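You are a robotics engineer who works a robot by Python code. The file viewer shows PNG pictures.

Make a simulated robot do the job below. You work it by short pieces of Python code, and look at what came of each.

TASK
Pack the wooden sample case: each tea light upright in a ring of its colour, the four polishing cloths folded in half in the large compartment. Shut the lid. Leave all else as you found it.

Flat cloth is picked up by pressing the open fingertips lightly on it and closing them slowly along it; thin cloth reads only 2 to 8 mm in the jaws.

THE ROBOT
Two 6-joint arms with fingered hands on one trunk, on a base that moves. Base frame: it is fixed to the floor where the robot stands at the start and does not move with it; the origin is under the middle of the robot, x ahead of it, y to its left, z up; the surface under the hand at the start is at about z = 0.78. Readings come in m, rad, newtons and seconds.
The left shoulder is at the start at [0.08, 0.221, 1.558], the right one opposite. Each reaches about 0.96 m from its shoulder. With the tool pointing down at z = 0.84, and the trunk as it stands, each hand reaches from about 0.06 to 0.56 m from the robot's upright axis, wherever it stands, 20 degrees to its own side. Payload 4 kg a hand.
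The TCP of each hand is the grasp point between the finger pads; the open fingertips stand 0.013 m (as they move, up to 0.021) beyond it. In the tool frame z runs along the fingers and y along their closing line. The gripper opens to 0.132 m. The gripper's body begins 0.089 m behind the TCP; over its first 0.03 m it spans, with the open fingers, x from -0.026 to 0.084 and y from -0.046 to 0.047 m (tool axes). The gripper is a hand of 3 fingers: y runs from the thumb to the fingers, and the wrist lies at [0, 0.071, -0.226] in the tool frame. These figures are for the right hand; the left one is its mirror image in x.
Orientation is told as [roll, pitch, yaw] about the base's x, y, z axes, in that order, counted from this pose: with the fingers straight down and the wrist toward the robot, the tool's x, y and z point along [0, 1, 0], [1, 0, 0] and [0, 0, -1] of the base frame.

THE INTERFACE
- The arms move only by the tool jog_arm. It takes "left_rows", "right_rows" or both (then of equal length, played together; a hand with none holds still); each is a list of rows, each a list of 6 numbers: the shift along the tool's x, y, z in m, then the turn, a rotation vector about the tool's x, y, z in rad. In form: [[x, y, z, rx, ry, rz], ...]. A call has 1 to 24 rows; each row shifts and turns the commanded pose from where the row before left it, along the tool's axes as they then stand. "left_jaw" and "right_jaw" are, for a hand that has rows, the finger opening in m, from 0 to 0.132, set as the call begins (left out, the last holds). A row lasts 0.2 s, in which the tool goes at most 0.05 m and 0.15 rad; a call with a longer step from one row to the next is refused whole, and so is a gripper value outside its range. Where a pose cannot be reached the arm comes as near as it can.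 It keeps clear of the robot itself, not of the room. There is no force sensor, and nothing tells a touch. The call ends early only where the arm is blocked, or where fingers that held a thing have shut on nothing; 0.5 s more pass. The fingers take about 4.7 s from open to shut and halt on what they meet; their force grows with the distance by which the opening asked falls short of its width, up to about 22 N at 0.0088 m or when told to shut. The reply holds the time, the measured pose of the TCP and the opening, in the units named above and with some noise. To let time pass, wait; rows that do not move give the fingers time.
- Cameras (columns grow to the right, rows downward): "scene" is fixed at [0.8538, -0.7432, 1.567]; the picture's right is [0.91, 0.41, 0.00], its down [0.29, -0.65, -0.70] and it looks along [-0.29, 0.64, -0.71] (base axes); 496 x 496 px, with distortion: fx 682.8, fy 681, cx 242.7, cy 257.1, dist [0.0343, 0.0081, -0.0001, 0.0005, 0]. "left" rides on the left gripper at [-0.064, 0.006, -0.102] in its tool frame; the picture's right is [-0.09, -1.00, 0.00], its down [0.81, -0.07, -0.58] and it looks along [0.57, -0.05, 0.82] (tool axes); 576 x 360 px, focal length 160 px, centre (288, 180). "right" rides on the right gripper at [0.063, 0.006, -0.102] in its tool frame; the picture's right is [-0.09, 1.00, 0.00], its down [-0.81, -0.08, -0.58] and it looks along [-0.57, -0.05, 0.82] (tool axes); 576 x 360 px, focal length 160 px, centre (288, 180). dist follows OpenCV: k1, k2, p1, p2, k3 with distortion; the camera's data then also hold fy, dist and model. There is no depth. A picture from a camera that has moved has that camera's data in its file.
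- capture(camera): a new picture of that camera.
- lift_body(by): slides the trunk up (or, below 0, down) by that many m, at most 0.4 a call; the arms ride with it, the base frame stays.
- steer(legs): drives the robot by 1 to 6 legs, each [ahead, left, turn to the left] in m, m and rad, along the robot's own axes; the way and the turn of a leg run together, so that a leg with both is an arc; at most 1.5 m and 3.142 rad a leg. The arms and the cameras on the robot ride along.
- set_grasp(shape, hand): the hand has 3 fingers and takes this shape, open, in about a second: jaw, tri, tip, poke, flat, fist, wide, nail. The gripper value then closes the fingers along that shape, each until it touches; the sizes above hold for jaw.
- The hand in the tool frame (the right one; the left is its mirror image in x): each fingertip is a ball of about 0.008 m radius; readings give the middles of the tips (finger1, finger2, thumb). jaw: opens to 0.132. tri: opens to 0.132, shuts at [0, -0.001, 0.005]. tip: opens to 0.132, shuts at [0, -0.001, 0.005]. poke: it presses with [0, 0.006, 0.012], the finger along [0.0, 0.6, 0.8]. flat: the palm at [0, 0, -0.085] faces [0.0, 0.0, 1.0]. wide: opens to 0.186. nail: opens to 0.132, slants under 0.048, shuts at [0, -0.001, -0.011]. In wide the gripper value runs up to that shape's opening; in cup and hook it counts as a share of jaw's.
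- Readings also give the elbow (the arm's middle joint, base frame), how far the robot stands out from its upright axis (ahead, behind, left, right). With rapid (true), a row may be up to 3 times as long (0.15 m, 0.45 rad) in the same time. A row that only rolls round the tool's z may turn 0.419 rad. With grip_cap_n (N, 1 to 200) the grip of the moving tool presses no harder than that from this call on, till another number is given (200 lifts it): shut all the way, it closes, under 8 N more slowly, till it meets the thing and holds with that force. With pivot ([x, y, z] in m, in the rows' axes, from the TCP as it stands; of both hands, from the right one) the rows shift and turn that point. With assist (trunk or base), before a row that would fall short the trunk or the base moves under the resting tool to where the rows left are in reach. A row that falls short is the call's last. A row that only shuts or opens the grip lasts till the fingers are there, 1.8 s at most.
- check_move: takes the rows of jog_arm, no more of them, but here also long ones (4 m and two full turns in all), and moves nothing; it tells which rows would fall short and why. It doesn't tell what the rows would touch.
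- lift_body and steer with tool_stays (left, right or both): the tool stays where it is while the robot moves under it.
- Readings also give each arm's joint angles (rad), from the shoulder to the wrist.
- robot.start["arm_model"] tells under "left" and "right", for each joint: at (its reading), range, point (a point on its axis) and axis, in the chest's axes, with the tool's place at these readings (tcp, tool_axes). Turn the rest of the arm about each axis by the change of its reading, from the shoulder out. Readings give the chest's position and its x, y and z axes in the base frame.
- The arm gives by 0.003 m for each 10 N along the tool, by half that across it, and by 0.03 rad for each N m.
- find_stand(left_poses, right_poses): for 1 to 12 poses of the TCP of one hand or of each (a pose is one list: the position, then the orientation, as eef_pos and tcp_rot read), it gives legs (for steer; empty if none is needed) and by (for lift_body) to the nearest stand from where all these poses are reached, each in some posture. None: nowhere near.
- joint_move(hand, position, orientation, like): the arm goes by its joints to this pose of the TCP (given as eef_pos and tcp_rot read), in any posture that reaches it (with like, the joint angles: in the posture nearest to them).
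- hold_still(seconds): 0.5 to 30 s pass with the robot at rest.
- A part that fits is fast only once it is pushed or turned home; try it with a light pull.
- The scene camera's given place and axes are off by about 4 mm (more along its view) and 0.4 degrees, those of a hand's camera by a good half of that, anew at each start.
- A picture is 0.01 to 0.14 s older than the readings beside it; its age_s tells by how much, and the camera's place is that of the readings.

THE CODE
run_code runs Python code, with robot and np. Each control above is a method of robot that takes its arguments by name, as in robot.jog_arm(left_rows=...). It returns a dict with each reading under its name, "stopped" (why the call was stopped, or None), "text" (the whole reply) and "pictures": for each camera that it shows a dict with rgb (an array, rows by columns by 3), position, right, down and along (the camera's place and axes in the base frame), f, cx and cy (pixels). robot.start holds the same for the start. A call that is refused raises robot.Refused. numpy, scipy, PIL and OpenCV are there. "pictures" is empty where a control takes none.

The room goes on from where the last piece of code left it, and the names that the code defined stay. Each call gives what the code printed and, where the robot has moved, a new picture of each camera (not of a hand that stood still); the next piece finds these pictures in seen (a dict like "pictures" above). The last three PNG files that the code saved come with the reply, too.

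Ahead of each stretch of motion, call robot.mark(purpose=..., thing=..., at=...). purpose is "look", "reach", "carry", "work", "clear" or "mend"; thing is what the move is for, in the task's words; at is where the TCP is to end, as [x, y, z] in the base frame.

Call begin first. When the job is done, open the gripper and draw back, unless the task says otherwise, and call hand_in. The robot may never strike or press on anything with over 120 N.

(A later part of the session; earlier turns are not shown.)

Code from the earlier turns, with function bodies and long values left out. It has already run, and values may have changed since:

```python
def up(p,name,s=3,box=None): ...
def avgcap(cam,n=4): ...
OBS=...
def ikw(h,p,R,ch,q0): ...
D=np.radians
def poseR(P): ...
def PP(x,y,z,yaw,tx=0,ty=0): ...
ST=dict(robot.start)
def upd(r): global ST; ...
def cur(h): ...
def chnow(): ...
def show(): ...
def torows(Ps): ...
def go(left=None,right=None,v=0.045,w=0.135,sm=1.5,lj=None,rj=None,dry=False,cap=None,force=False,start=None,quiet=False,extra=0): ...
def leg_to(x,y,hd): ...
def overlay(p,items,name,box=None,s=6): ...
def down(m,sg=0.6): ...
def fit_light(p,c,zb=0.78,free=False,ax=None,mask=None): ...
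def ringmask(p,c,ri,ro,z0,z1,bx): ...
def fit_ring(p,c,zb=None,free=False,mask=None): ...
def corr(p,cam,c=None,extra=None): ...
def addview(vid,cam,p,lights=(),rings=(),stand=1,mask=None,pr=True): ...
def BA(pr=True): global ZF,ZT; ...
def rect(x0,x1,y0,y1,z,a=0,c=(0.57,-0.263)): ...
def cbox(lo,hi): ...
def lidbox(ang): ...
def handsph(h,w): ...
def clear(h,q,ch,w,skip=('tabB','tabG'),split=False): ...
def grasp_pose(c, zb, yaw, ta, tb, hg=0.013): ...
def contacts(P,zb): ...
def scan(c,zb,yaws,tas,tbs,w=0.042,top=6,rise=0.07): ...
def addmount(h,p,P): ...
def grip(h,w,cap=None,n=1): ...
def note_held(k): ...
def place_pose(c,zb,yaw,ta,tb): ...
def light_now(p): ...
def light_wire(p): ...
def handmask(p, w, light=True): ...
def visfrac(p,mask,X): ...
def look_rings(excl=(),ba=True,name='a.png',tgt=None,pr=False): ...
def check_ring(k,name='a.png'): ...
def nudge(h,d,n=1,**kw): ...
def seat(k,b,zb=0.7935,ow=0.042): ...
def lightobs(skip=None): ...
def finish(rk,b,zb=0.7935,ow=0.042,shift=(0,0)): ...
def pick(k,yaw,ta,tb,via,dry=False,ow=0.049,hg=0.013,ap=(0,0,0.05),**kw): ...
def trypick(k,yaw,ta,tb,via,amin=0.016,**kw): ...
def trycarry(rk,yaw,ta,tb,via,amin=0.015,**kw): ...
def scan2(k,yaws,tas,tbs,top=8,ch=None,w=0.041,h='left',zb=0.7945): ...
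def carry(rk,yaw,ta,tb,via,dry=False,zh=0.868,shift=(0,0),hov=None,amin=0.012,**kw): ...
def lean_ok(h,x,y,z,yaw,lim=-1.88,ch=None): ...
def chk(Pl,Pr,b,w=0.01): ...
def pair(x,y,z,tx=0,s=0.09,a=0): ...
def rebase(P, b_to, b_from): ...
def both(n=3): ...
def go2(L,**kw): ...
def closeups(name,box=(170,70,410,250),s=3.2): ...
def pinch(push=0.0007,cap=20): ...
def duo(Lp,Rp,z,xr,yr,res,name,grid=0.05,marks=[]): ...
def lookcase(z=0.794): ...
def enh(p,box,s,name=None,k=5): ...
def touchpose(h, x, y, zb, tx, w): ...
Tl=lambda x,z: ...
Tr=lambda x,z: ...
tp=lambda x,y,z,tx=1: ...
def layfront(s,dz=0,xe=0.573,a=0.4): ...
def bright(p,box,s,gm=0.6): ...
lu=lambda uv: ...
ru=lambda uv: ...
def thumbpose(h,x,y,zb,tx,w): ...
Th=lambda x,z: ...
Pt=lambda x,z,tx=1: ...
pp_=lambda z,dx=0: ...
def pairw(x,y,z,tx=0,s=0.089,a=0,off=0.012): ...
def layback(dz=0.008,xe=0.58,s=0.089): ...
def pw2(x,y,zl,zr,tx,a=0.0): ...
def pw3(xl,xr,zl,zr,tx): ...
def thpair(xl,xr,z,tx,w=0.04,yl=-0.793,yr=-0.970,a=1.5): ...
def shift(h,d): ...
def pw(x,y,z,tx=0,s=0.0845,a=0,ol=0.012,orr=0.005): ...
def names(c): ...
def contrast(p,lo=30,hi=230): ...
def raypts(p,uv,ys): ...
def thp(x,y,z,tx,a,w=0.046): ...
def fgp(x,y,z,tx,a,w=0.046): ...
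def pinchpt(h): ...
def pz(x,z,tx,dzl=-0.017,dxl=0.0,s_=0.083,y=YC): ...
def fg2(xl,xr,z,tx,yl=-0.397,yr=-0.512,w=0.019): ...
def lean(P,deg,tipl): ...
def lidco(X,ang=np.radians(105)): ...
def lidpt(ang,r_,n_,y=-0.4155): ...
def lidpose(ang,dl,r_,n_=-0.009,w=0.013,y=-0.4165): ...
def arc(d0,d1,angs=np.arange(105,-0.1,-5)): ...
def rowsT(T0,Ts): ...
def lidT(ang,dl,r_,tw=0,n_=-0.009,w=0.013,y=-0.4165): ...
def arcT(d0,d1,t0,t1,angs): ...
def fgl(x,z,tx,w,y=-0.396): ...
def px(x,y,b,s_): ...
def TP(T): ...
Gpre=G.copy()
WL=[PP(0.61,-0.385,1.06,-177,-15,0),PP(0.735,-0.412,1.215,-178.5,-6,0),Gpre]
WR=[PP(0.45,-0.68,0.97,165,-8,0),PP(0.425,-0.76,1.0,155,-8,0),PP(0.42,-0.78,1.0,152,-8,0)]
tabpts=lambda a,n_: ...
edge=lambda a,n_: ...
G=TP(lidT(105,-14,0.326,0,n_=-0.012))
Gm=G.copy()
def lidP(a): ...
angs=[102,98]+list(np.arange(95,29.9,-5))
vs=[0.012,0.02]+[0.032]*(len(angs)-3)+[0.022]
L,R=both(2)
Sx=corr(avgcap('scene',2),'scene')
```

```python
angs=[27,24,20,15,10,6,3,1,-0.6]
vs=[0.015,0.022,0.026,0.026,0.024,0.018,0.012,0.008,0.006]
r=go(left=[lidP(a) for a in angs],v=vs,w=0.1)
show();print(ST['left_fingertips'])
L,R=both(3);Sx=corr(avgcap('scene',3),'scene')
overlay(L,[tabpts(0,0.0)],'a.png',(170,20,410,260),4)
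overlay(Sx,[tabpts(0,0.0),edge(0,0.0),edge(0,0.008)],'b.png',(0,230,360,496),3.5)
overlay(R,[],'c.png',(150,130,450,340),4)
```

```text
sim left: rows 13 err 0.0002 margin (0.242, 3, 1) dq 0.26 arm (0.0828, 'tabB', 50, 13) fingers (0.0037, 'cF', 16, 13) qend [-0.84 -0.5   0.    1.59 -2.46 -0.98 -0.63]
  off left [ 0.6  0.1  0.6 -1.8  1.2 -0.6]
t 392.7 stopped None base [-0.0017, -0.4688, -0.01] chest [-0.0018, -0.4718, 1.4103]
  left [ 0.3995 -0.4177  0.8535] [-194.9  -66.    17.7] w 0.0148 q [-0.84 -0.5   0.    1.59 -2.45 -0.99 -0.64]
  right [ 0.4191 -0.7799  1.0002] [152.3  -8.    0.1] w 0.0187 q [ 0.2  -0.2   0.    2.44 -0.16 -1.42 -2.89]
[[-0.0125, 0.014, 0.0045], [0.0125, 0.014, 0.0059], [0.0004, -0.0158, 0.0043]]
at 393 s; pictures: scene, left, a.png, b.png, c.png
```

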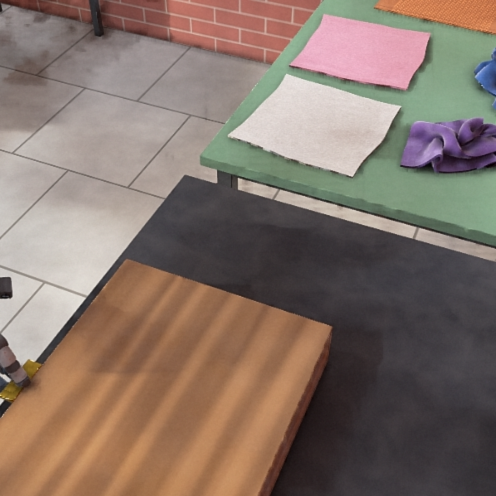

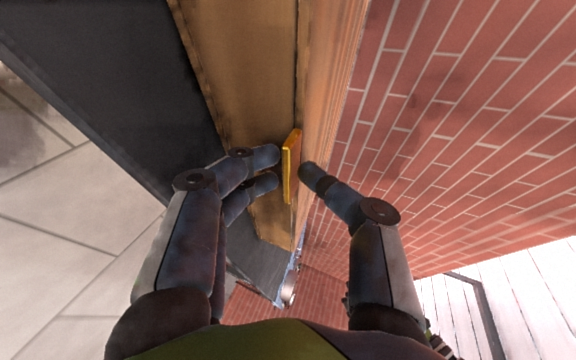

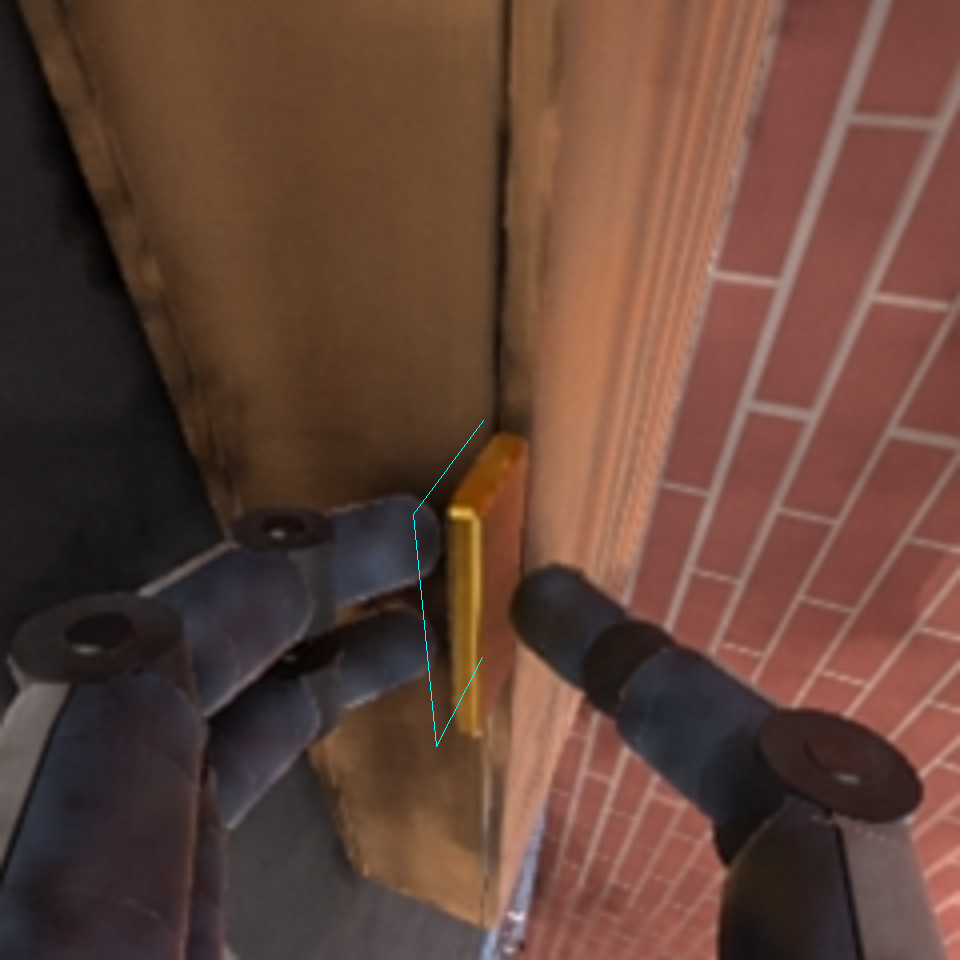

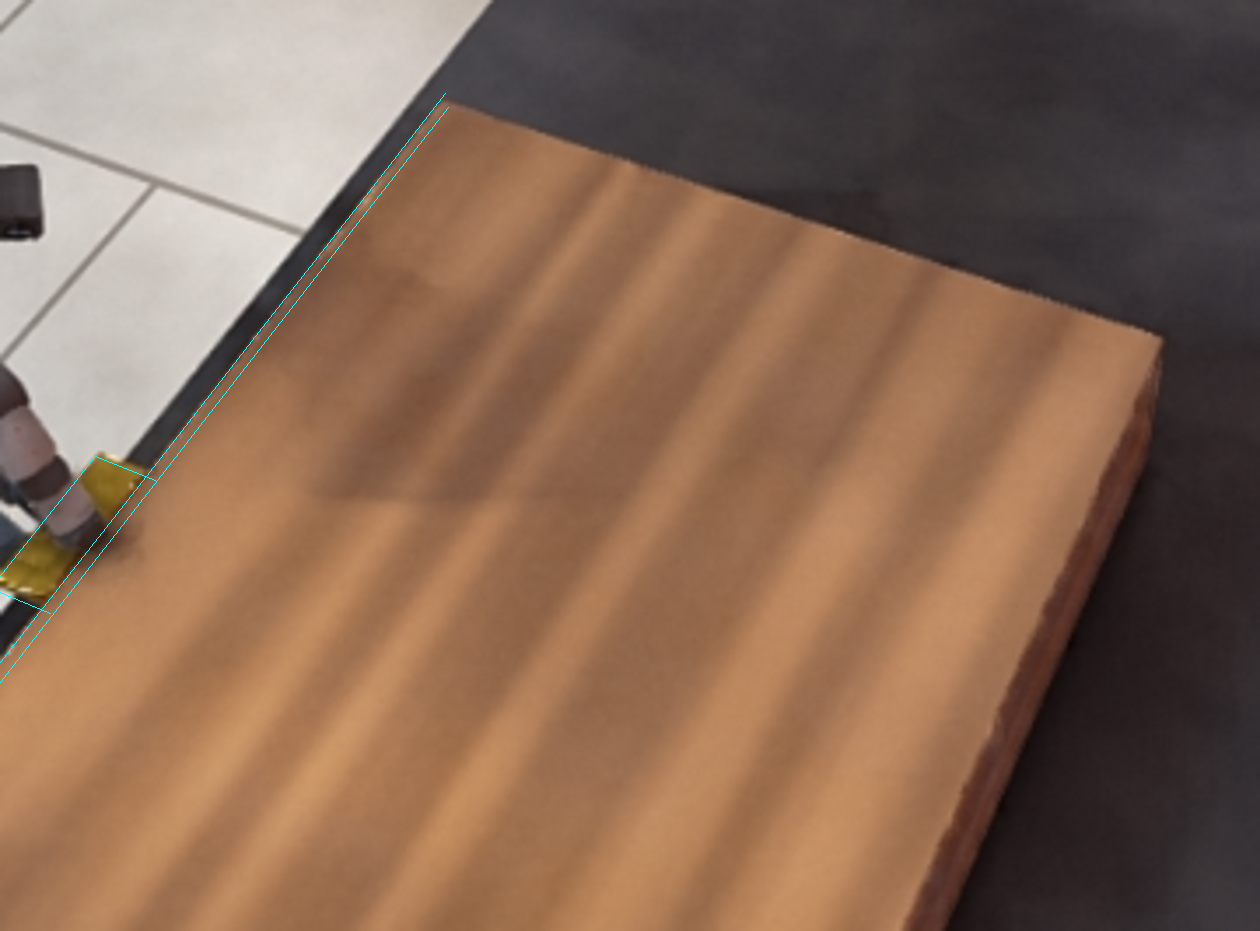

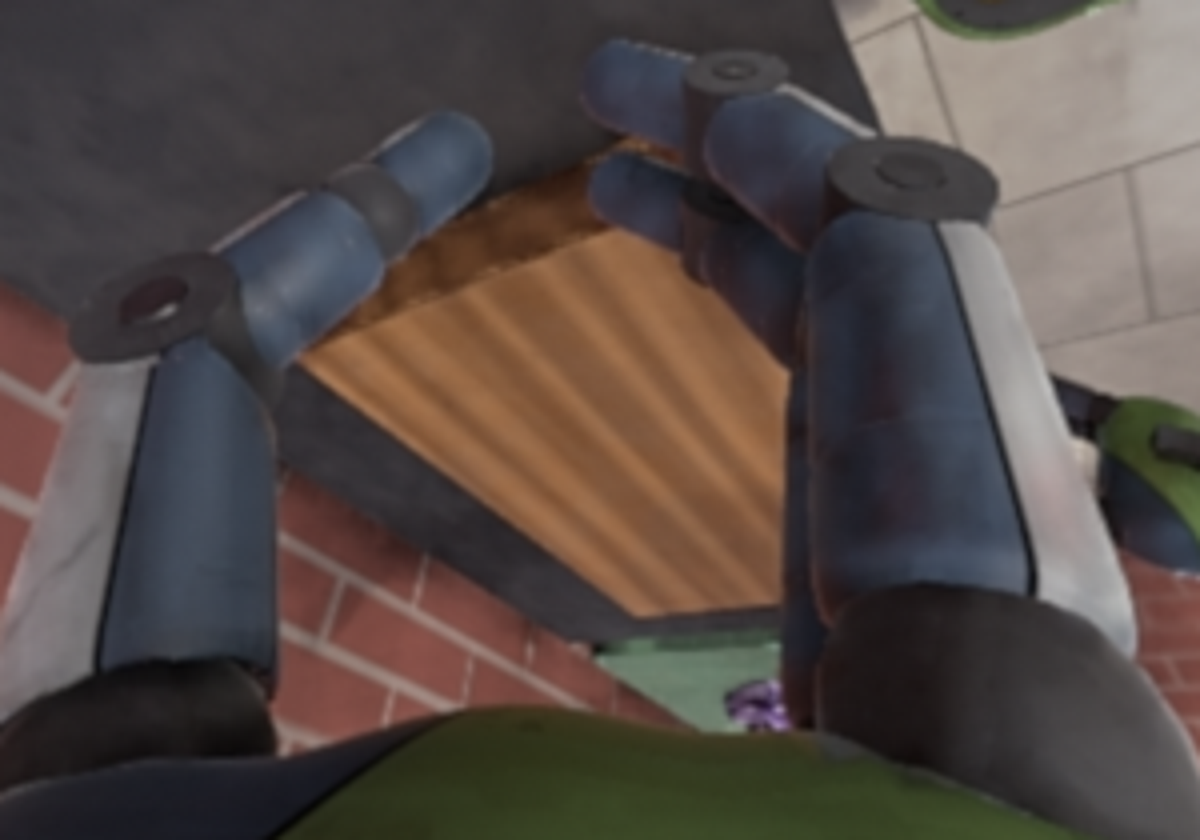

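```python
OBS['lid']=lidbox(0.0)
tb=lidbox(0.0);OBS['tab']=(lidpt(0,0.329,0.005,-0.4155),tb[1],np.array([0.013,0.031,0.003]))
P0=cur('left')
W1=P0.copy();W1[:3]+=np.array([-0.035,0,0.002]);W1[4]=D(-62)
W2=PP(0.345,-0.405,0.885,-191,-54,14)
W3=PP(0.335,-0.385,0.95,-187,-42,10)
Ps=go(left=[W1,W2,W3],lj=0.04,v=0.022,w=0.1,dry=True)
print(robot.check_move(left_rows=torows(Ps['left']))['text'][:400])
# fingertip clearance to the tab, row by row, with the opening growing 0.0056 per row
q=np.array(ST['left_joint angles'])
for i,P in enumerate(Ps['left']):
    q,e=ikw('left',P[:3],poseR(P),chnow(),q)
    print(i,P[:3].round(3),clear('left',q,chnow(),min(0.08,0.0148+0.0056*(i+1)),split=True))
```

```text
sim left: rows 8 err 0.0001 margin (0.252, 3, 8) dq 0.18 arm (0.0639, 'tab', 49, 0) fingers (0.0079, 'cF', 16, 0) qend [-1.02 -0.76  0.    2.31 -1.43 -0.87 -1.57]
every row is in reach
left fingertips at the last pose, as now bent (base frame): [[0.33, -0.374, 0.935], [0.327, -0.398, 0.937], [0.35, -0.387, 0.957]]
0 [ 0.4   -0.418  0.854] ((0.0639, 'tab', 49), (0.0004, 'lid', 32))
1 [ 0.392 -0.418  0.854] ((0.0708, 'tab', 49), (0.0049, 'tab', 32))
2 [ 0.373 -0.417  0.856] ((0.089, 'tab', 49), (0.0089, 'tab', 32))
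3 [ 0.357 -0.413  0.866] ((0.1074, 'tab', 49), (0.0235, 'tab', 32))
4 [ 0.347 -0.406  0.884] ((0.1253, 'tab', 49), (0.0411, 'tab', 16))
5 [ 0.342 -0.399  0.904] ((0.1421, 'tab', 50), (0.0523, 'tab', 16))
6 [ 0.339 -0.393  0.924] ((0.1591, 'tab', 50), (0.0666, 'tab', 16))
7 [ 0.336 -0.387  0.943] ((0.176, 'tab', 50), (0.0827, 'tab', 16))
8 [ 0.335 -0.385  0.95 ] ((0.1826, 'tab', 50), (0.0894, 'tab', 16))
at 393 s; pictures: scene
```

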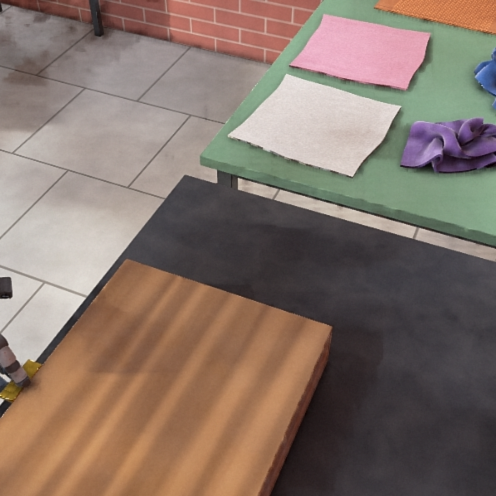

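```python
robot.mark(purpose="clear",thing="lid of the sample case",at=[0.335,-0.385,0.95])
rowsL=torows(Ps['left'])
r=upd(robot.jog_arm(left_rows=rowsL,right_rows=[[0.]*6]*len(rowsL),left_jaw=0.075,right_jaw=0.075))
show()
L,R=both(3);Sx=corr(avgcap('scene',3),'scene')
overlay(L,[],'a.png',(150,0,450,330),3.5)
rim=np.array([lidpt(0,0.316,0.0,y) for y in np.linspace(-0.178,-0.655,8)])
overlay(Sx,[edge(0,0.008)],'b.png',(0,230,360,496),3.5)
print(ST['text'][:1200])
```

```text
t 395.5 stopped None base [-0.0017, -0.4688, -0.01] chest [-0.0018, -0.4717, 1.4103]
  left [ 0.3354 -0.3858  0.9495] [-187.   -42.5   10.1] w 0.0749 q [-1.05 -0.77  0.    2.3  -1.45 -0.9  -1.54]
  right [ 0.4195 -0.7797  1.0002] [152.3  -8.    0.1] w 0.0744 q [ 0.2  -0.2   0.    2.43 -0.16 -1.42 -2.89]
t: 395.5
left_eef_pos: [0.3354, -0.3858, 0.9495]
left_tcp_rot: [0.106, 0.756, 3.061]
left_width: 0.0749
left_shape: jaw
left_fingertips: [[-0.0118, 0.0453, 0.0048], [0.0124, 0.0453, 0.0053], [0.0, -0.0466, 0.0041]]
left_joint angles: [-1.052, -0.766, 0.0, 2.304, -1.45, -0.899, -1.543]
left_elbow: [-0.034, -0.049, 1.112]
right_eef_pos: [0.4195, -0.7797, 1.0002]
right_tcp_rot: [-0.063, 0.124, 2.655]
right_width: 0.0744
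right_shape: jaw
right_fingertips: [[0.0114, 0.0441, 0.0059], [-0.0118, 0.0448, 0.0046], [0.0001, -0.046, 0.0043]]
right_joint angles: [0.202, -0.202, 0.0, 2.433, -0.157, -1.419, -2.889]
right_elbow: [0.039, -0.685, 1.033]
left joints allow a turn about the tool's z of: [0.524, -5.411]
right joints allow a turn about the tool's z of: [1.047, 0.0]
trunk travel left (down, up): [-0.661, 0.179]
robot x, y, heading: [-0.0017, -0.4688, -0.01]
stands out: [0.49, 0.29, 0.5, 0.38]
chest position: [-0.0018, -0.4717, 1.4103]
chest axes: [[1.0, -0.0075, -0.0003], [0.0075, 1.0, -0.0001], [0.0003, 0.0001, 1.0]]
at 396 s; pictures: scene, right, left, a.png, b.png
```

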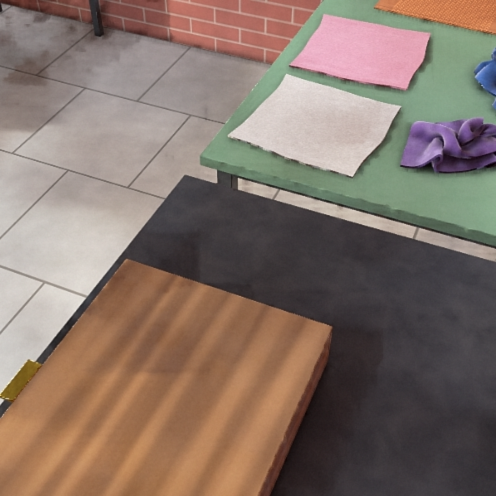

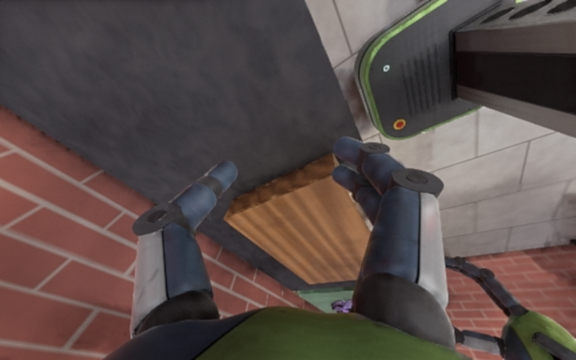

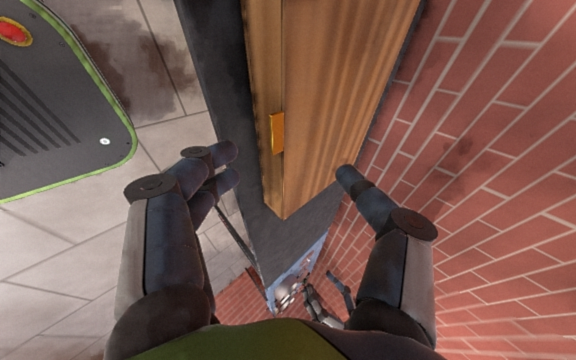

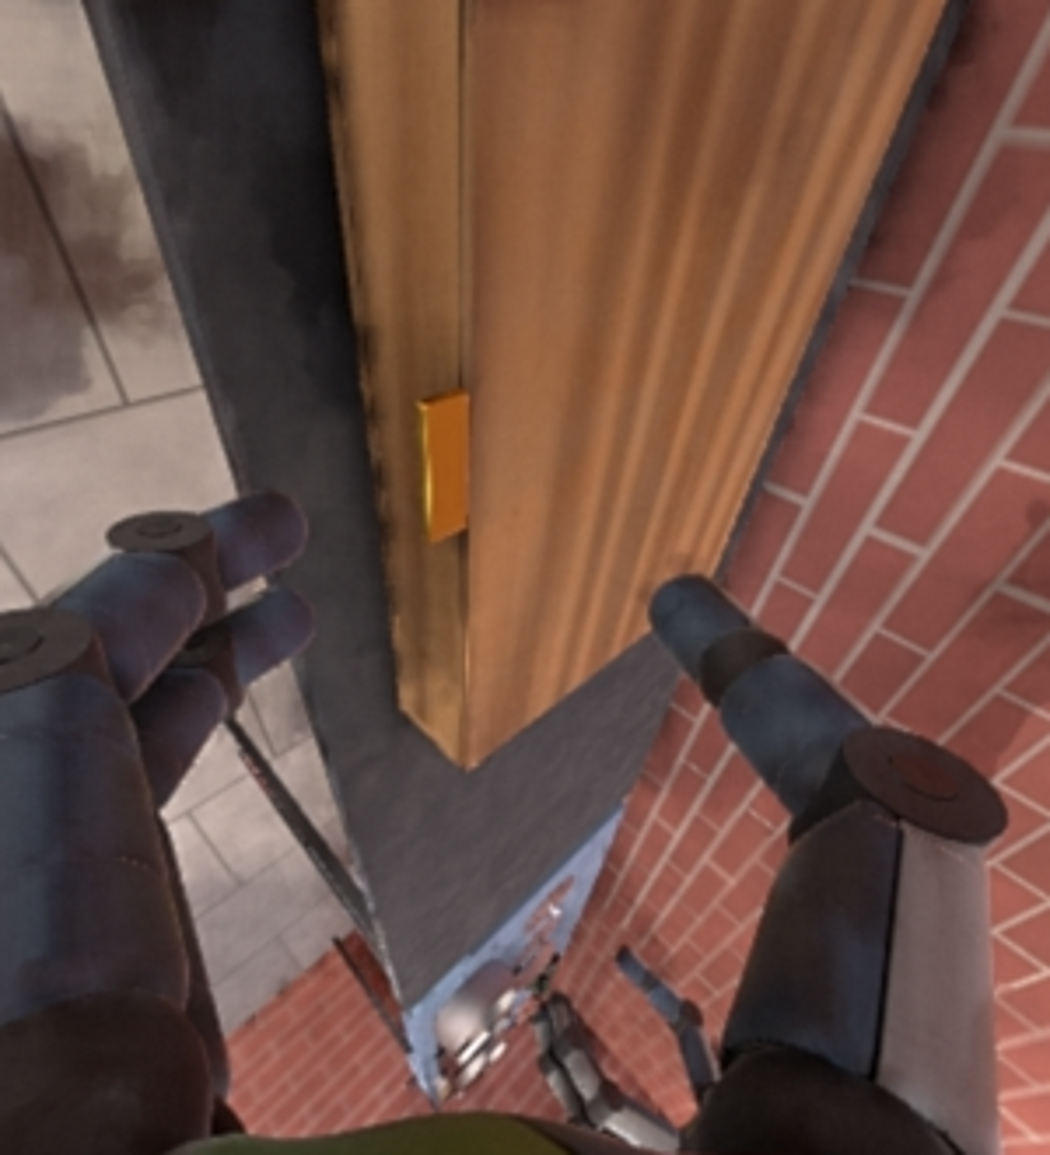

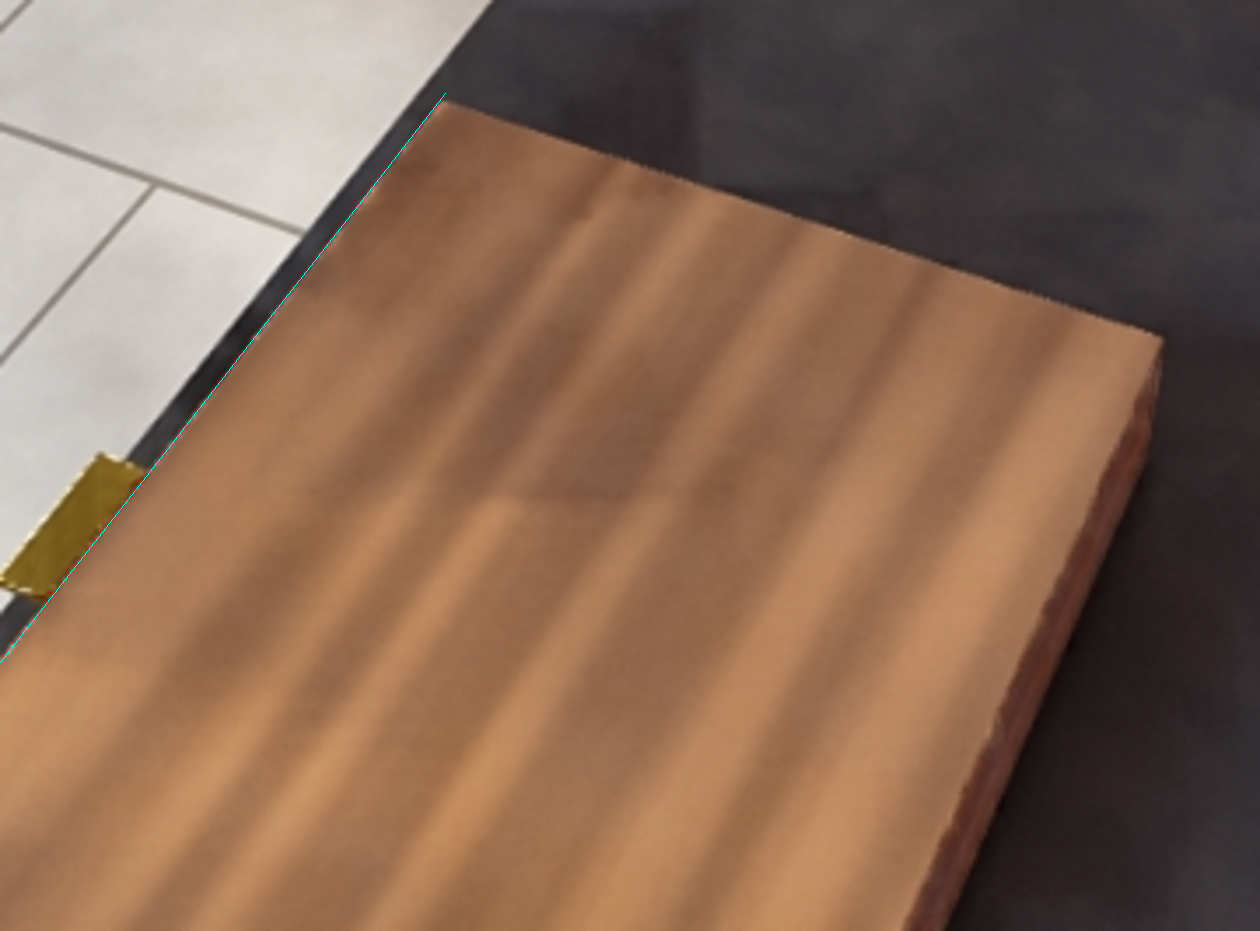

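Request:
hand_in()

```text
Handed in.
```

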